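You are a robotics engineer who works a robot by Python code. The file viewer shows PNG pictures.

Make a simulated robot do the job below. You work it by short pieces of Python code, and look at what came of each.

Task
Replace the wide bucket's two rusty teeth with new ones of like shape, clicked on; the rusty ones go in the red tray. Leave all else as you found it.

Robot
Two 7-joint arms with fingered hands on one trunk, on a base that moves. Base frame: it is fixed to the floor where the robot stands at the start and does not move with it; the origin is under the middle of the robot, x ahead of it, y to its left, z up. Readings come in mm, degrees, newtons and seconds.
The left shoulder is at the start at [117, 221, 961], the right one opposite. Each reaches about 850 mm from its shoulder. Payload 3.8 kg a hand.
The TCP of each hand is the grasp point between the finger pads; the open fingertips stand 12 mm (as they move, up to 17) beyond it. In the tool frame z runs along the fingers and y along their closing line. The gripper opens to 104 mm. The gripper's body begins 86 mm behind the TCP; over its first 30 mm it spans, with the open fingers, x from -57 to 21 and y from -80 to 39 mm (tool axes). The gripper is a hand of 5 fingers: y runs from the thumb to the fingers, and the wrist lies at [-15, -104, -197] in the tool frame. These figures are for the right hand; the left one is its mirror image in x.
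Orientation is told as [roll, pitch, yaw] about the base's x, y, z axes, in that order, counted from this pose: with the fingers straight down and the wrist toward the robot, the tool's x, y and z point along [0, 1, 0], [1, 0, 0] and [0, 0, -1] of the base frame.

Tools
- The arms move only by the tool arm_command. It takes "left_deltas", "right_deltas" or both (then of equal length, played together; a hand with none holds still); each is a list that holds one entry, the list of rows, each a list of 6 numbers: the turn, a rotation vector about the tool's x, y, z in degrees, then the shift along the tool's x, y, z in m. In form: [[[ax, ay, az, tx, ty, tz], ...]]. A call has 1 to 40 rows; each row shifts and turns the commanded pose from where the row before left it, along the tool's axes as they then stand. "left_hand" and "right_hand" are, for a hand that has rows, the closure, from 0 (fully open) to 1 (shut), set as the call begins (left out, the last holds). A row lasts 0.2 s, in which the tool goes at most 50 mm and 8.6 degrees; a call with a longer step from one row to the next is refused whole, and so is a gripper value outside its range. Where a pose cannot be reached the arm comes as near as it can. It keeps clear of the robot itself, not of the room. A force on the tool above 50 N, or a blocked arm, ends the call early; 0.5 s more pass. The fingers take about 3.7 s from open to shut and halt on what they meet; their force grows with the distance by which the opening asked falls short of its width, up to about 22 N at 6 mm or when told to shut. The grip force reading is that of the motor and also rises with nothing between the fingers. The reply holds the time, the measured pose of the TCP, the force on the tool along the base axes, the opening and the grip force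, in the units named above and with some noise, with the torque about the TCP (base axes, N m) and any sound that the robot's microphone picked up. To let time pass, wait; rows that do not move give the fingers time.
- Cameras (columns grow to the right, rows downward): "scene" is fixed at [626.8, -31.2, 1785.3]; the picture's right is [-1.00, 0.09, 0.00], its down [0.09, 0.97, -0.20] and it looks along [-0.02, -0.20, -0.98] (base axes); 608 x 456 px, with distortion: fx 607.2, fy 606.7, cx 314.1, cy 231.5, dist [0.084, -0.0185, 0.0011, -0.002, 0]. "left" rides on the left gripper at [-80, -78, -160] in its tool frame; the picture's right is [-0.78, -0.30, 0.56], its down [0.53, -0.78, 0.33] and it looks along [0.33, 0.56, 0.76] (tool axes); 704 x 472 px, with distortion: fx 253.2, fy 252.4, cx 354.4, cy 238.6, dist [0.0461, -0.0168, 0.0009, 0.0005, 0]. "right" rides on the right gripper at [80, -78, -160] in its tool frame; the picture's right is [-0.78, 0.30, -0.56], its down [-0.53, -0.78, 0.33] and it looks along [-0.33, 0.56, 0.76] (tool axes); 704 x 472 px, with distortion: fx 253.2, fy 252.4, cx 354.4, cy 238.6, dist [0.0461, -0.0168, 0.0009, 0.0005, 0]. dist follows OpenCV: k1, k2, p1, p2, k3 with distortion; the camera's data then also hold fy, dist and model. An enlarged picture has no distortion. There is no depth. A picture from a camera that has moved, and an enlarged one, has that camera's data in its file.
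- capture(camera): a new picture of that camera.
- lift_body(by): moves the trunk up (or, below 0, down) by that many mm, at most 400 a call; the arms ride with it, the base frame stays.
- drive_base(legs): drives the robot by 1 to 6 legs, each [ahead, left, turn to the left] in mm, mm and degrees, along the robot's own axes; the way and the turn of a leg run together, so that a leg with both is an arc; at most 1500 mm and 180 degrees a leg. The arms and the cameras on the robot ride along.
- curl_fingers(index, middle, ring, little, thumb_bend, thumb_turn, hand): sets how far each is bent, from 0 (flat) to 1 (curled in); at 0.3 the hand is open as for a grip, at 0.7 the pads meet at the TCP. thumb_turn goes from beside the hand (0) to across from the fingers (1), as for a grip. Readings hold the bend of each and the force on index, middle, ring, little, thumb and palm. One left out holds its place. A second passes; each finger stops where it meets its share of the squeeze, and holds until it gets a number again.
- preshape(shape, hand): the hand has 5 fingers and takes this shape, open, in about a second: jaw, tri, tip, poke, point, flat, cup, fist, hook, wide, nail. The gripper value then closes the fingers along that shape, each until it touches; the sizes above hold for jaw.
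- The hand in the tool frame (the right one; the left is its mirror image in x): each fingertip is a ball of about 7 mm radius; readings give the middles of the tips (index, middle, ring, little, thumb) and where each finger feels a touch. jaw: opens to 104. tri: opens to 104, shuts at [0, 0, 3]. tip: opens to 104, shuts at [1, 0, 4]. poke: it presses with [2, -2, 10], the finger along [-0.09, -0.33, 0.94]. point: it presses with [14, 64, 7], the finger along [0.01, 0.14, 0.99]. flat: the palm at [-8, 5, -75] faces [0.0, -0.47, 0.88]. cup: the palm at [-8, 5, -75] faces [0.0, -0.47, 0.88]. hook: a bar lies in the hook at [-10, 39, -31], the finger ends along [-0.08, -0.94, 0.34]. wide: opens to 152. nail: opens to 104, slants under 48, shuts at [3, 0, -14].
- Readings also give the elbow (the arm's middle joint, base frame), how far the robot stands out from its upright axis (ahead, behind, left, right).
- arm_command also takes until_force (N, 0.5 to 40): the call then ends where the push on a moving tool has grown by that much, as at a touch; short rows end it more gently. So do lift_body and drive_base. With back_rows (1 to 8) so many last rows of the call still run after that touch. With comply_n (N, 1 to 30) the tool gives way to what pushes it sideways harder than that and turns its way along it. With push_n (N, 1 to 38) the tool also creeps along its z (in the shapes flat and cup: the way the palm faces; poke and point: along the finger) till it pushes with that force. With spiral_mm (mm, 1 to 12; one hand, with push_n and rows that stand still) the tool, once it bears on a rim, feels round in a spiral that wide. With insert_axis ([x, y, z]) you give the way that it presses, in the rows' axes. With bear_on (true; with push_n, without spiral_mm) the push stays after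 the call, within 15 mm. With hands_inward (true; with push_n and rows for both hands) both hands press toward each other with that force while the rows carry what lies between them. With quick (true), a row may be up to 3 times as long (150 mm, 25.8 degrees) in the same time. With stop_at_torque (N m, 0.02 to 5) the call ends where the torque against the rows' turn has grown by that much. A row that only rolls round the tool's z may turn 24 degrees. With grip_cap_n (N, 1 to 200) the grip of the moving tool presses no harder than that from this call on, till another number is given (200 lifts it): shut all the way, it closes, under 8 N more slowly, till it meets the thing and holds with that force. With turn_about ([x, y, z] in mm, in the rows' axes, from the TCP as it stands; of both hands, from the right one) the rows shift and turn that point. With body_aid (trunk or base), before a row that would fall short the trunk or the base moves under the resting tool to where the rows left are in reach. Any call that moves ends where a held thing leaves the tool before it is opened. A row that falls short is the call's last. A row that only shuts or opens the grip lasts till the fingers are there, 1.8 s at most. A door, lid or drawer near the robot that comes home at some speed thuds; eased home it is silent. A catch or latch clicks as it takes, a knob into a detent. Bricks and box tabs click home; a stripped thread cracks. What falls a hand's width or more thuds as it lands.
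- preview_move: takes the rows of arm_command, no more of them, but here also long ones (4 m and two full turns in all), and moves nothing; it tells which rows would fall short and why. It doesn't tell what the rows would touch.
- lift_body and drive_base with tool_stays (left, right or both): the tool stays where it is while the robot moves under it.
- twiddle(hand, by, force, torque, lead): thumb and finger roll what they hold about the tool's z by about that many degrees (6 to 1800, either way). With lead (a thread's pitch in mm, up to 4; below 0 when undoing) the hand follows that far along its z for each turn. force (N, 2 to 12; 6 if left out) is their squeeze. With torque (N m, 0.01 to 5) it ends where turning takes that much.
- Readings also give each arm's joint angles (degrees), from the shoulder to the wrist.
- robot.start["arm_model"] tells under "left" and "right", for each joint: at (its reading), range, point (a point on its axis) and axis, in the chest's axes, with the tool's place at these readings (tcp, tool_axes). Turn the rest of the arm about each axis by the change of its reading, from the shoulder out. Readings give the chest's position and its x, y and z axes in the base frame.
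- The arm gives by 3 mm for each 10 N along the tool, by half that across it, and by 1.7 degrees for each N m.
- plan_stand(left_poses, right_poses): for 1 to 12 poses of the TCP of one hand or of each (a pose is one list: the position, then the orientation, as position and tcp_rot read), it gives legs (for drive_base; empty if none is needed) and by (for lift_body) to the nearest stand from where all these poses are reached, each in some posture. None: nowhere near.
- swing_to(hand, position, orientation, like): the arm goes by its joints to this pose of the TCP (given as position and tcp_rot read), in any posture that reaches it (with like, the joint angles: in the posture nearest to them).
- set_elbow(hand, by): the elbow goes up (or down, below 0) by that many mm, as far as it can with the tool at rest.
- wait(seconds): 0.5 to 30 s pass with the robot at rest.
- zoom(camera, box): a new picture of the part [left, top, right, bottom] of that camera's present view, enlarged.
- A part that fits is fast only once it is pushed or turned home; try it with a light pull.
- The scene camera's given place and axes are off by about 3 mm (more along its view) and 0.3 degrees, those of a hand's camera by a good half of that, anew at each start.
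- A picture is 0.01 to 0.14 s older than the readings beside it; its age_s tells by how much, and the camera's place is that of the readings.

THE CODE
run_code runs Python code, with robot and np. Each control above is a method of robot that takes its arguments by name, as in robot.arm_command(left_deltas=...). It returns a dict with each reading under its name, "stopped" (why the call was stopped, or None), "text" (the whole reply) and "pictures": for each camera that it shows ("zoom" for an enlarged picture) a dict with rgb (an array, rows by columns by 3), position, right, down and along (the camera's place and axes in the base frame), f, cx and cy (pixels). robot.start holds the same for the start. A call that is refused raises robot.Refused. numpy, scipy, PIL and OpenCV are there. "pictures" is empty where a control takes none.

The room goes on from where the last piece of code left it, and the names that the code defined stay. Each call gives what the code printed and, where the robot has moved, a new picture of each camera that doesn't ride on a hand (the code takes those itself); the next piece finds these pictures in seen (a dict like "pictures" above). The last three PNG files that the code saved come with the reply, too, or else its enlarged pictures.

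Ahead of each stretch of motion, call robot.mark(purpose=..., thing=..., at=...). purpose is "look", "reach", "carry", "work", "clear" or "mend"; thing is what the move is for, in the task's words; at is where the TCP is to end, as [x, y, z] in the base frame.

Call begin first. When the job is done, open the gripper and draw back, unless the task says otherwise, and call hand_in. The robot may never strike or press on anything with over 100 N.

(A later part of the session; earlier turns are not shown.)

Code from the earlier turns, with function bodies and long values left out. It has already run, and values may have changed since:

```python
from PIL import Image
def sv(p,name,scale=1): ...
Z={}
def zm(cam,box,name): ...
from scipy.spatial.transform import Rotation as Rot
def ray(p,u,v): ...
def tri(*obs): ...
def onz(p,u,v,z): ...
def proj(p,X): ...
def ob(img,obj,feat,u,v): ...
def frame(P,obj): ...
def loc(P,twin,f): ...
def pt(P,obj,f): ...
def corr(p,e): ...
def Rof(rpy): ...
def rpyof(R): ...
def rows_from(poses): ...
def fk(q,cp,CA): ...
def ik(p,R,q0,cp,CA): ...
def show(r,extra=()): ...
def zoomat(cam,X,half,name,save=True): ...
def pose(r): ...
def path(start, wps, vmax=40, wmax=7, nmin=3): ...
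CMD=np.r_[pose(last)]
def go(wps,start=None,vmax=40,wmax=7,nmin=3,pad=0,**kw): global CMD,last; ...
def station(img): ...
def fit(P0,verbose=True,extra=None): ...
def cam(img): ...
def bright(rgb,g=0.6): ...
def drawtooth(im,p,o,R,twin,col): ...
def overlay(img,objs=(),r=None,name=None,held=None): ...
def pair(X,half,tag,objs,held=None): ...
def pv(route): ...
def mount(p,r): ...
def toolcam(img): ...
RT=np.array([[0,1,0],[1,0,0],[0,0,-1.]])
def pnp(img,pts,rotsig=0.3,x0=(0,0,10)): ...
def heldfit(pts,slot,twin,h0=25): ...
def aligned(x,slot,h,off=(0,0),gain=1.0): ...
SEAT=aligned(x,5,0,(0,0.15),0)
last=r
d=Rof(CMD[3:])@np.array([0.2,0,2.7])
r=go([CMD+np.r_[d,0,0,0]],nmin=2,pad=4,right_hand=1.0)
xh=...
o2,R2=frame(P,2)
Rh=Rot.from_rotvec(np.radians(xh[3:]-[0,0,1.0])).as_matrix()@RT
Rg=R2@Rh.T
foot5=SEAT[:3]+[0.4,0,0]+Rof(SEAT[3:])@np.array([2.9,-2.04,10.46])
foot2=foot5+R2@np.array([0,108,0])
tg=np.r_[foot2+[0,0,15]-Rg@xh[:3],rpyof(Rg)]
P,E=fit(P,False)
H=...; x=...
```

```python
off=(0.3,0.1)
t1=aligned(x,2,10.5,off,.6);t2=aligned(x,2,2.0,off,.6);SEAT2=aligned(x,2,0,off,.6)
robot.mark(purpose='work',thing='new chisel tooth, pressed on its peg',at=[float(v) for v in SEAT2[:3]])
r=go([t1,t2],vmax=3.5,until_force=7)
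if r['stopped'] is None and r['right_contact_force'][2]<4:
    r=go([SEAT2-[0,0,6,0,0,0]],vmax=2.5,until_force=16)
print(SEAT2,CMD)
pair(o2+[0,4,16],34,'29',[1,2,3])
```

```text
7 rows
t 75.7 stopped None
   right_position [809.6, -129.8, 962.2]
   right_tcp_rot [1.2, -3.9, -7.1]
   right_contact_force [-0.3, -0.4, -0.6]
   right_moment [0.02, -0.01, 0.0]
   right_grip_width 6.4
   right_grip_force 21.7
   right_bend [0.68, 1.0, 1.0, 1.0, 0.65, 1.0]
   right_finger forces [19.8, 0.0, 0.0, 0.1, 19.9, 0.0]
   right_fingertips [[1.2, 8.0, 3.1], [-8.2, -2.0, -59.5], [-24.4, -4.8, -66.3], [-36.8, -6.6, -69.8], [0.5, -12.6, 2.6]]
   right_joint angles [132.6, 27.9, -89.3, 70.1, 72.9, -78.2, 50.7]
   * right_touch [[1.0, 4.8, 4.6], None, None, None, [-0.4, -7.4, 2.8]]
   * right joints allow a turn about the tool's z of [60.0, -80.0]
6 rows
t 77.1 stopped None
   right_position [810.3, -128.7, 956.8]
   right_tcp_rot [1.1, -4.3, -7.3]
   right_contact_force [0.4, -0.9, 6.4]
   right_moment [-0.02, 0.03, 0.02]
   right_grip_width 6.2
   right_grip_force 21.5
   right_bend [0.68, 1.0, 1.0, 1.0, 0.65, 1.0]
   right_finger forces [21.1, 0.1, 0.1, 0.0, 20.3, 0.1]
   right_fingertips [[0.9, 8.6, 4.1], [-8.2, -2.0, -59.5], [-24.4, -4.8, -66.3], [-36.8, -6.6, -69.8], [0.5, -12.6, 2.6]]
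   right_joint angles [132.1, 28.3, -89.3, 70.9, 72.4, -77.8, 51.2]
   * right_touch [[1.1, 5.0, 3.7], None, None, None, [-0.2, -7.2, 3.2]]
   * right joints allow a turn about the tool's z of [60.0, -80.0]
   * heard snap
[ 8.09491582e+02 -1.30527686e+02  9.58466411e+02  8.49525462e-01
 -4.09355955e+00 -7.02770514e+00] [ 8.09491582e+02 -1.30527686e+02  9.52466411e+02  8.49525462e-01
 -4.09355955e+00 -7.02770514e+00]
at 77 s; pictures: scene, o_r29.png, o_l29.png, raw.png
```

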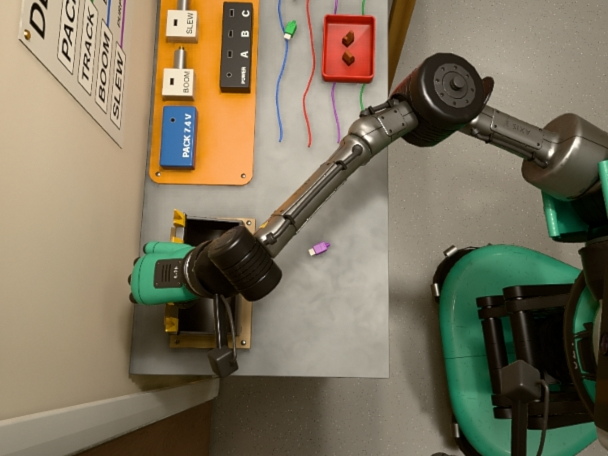

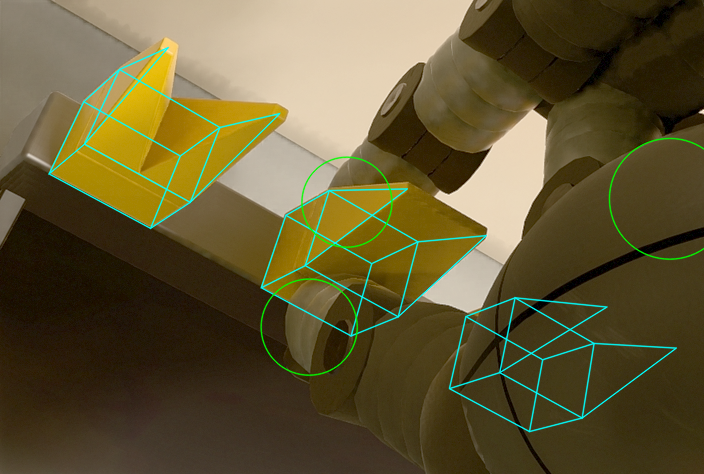

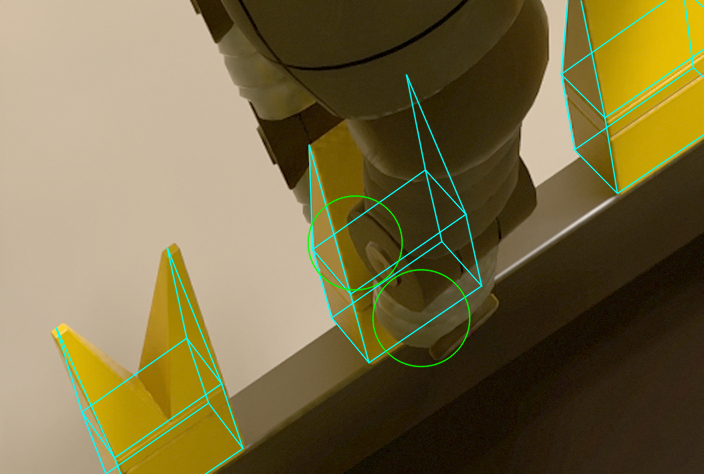

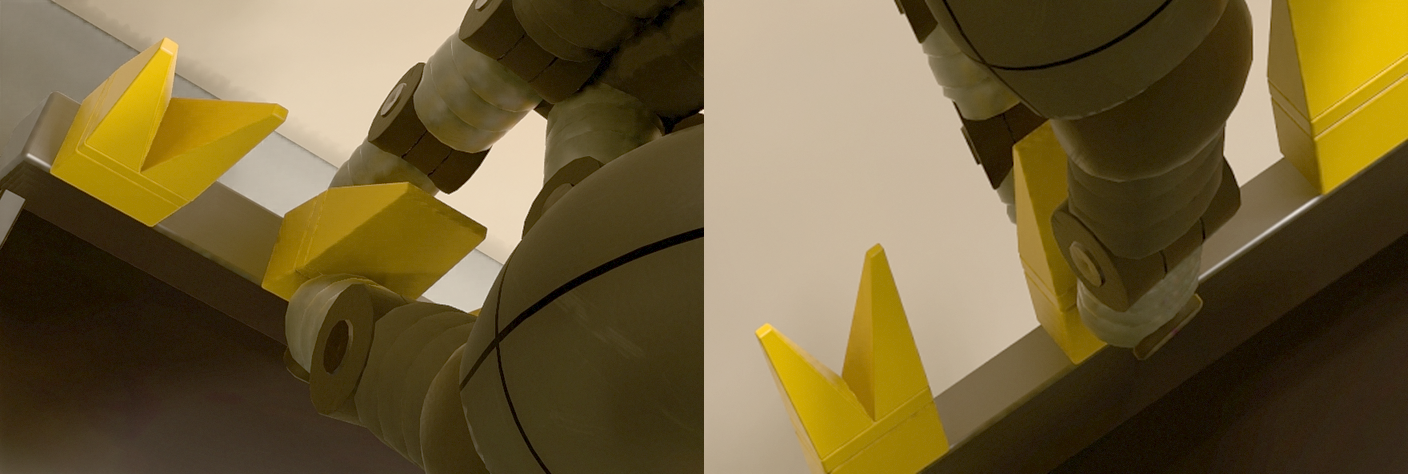

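```python
N2=SEAT2-[0,0,1.1,0,0,0]
robot.mark(purpose='work',thing='new chisel tooth, light pull to check',at=[float(v) for v in N2[:3]+[0,0,2.5]])
r=go([N2+[0,0,2.5,0,0,0]],vmax=4,pad=3)
if r['right_mean force'][2]<-2 and 'heard' not in r:
    robot.mark(purpose='clear',thing='new chisel tooth',at=[690,-230,1060])
    go([N2],nmin=2,pad=1,right_hand=0.65)
    if last['right_grip_width']>24:
        go([N2+[0,0,32,0,0,0],[800,-132,1012,0.5,-3,-7],[690,-230,1060,0,0,-6.5]],vmax=28,right_hand=0.3)
zoomat('left',frame(P,3)[0]+[0,0,15],72,'lF',True)
zoomat('right',frame(P,3)[0]+[0,0,15],80,'rF',True)
zm('scene',[140,200,260,350],'zbF');
```

```text
8 rows
t 78.8 stopped None
   right_position [809.3, -129.5, 960.3]
   right_tcp_rot [1.1, -4.0, -7.2]
   right_contact_force [1.3, -0.9, -1.8]
   right_moment [0.01, -0.04, 0.0]
   right_grip_width 6.1
   right_grip_force 22.6
   right_bend [0.68, 1.0, 1.0, 1.0, 0.65, 1.0]
   right_finger forces [20.3, 0.0, 0.0, 0.1, 19.3, 0.1]
   right_fingertips [[0.9, 8.6, 4.1], [-8.2, -2.0, -59.5], [-24.4, -4.8, -66.3], [-36.8, -6.6, -69.8], [0.5, -12.6, 2.6]]
   right_joint angles [132.3, 28.1, -89.1, 70.6, 72.6, -78.3, 50.9]
   * right_mean force [1.25, -0.04, -2.29]
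   * right_touch [[0.9, 4.7, 3.7], None, None, None, [0.4, -8.6, 3.0]]
   * right joints allow a turn about the tool's z of [60.0, -80.0]
3 rows
t 79.9 stopped None
   right_position [809.6, -129.2, 959.6]
   right_tcp_rot [1.2, -4.0, -7.2]
   right_contact_force [0.4, 0.0, 0.2]
   right_moment [-0.01, 0.01, 0.0]
   right_grip_width 33.7
   right_grip_force 0.1
   right_bend [0.56, 0.97, 0.99, 1.0, 0.55, 1.0]
   right_finger forces [0.1, 0.0, 0.0, 0.0, 0.0, 0.0]
   right_fingertips [[0.4, 25.3, 4.1], [-7.6, -4.3, -52.9], [-24.8, -6.1, -62.4], [-37.1, -6.8, -67.0], [0.0, -25.8, 3.1]]
   right_joint angles [132.2, 28.1, -89.1, 70.7, 72.5, -78.1, 51.0]
   * right joints allow a turn about the tool's z of [60.0, -80.0]
11 rows
t 82.5 stopped None
   right_position [690.2, -230.5, 1060.8]
   right_tcp_rot [-0.1, 0.0, -6.7]
   right_contact_force [-0.3, 0.2, -0.5]
   right_moment [0.03, 0.01, 0.01]
   right_grip_width 71.7
   right_grip_force 0.2
   right_bend [0.42, 0.93, 0.95, 0.96, 0.42, 1.0]
   right_finger forces [0.0, 0.0, 0.1, 0.0, 0.0, 0.0]
   right_fingertips [[0.1, 43.0, 3.4], [-8.3, -3.3, -47.6], [-24.5, -7.1, -55.3], [-35.7, -8.2, -61.7], [0.7, -44.2, 2.7]]
   right_joint angles [145.1, 47.0, -83.6, 86.1, 83.8, -95.6, 43.9]
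   * right joints allow a turn about the tool's z of [90.0, -100.0]
zbF (454, 608, 3) {'position': array([ 626.8,  -31.2, 1785.3]), 'right': array([-0.9955,  0.0946,  0.    ]), 'down': array([ 0.0926,  0.9747, -0.2032]), 'along': array([-0.0192, -0.2023, -0.9791]), 'f': 1845.8, 'cx': 648.1, 'cy': 95.6, 'age_s': 0.055}
at 83 s; pictures: scene, lF.png, rF.png, zbF.png
```

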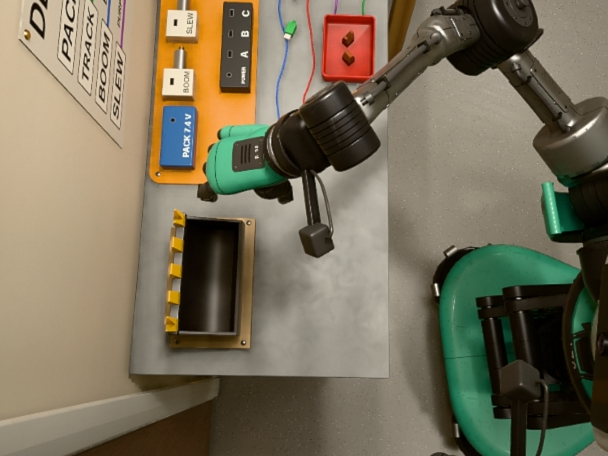

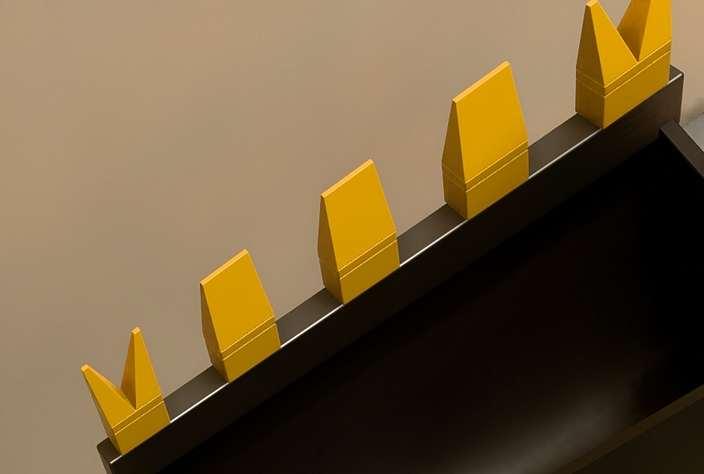

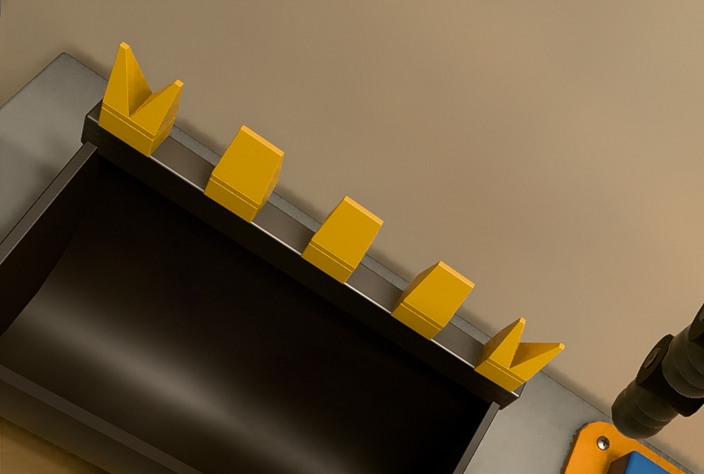

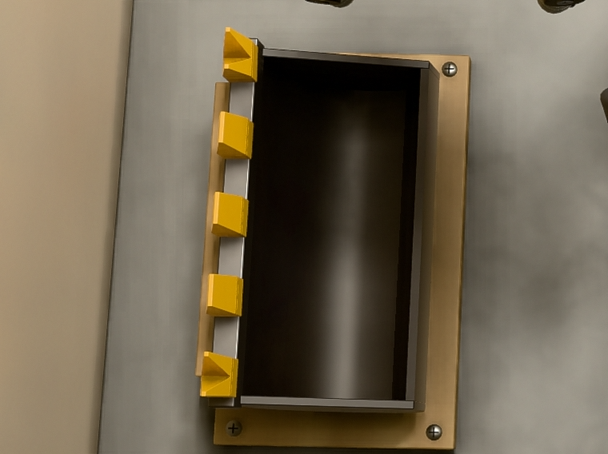

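```python
zm('scene',[315,5,385,90],'ztrayF')
sv(robot.capture(camera='left')['pictures']['left'],'l.png',1.5)
sv(robot.capture(camera='right')['pictures']['right'],'r.png',1.5)
```

```text
ztrayF (454, 608, 3) {'position': array([ 626.8,  -31.2, 1785.3]), 'right': array([-0.9955,  0.0946,  0.    ]), 'down': array([ 0.0926,  0.9747, -0.2032]), 'along': array([-0.0192, -0.2023, -0.9791]), 'f': 3303.5, 'cx': 109.1, 'cy': 1221.3, 'age_s': 0.055}
at 83 s; pictures: ztrayF.png, l.png, r.png
```

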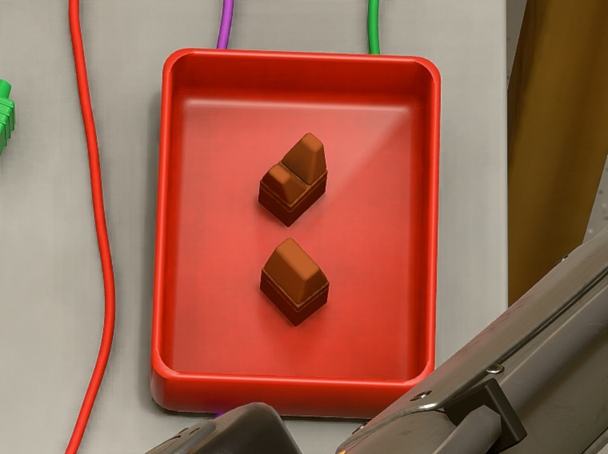

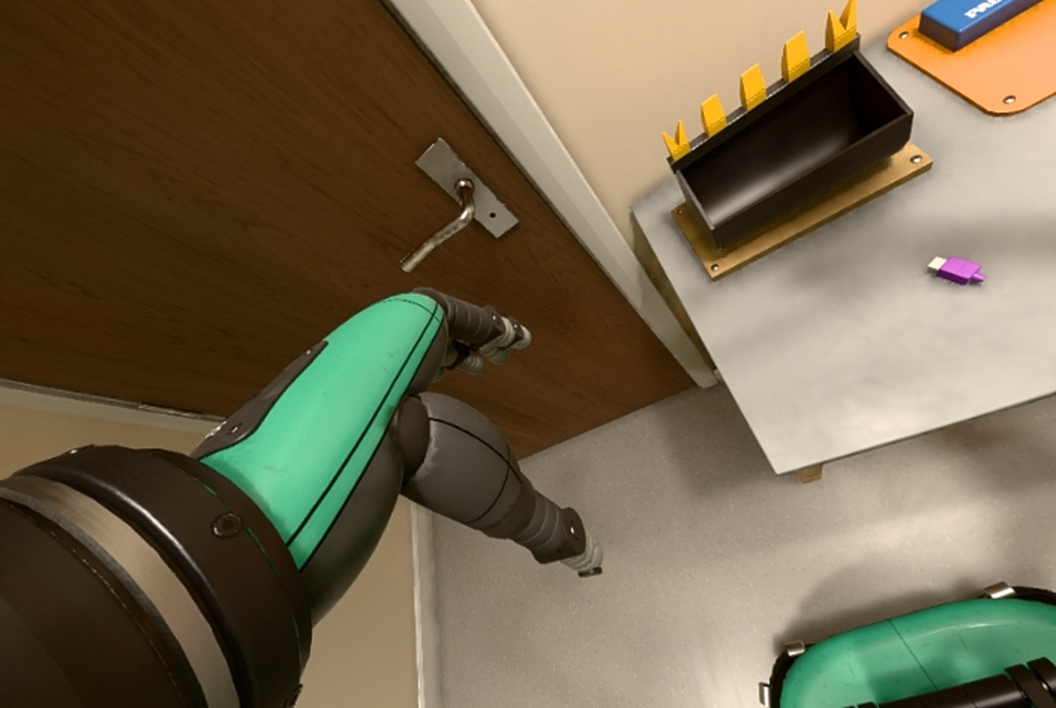

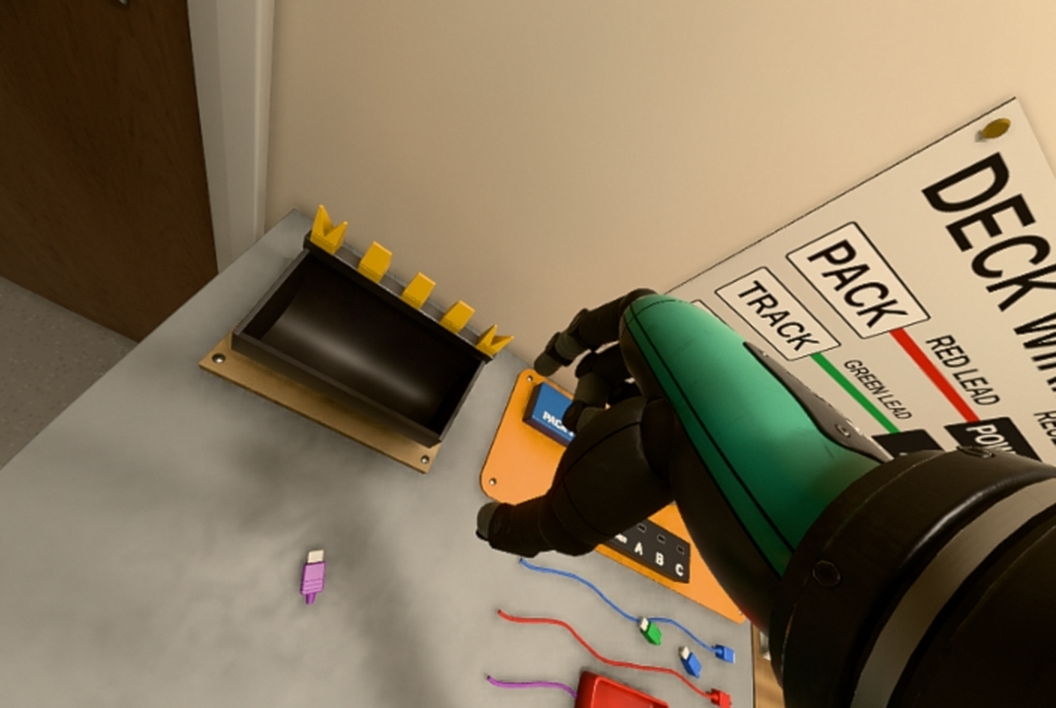

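Request:
hand_in()

```text
Handed in.
```

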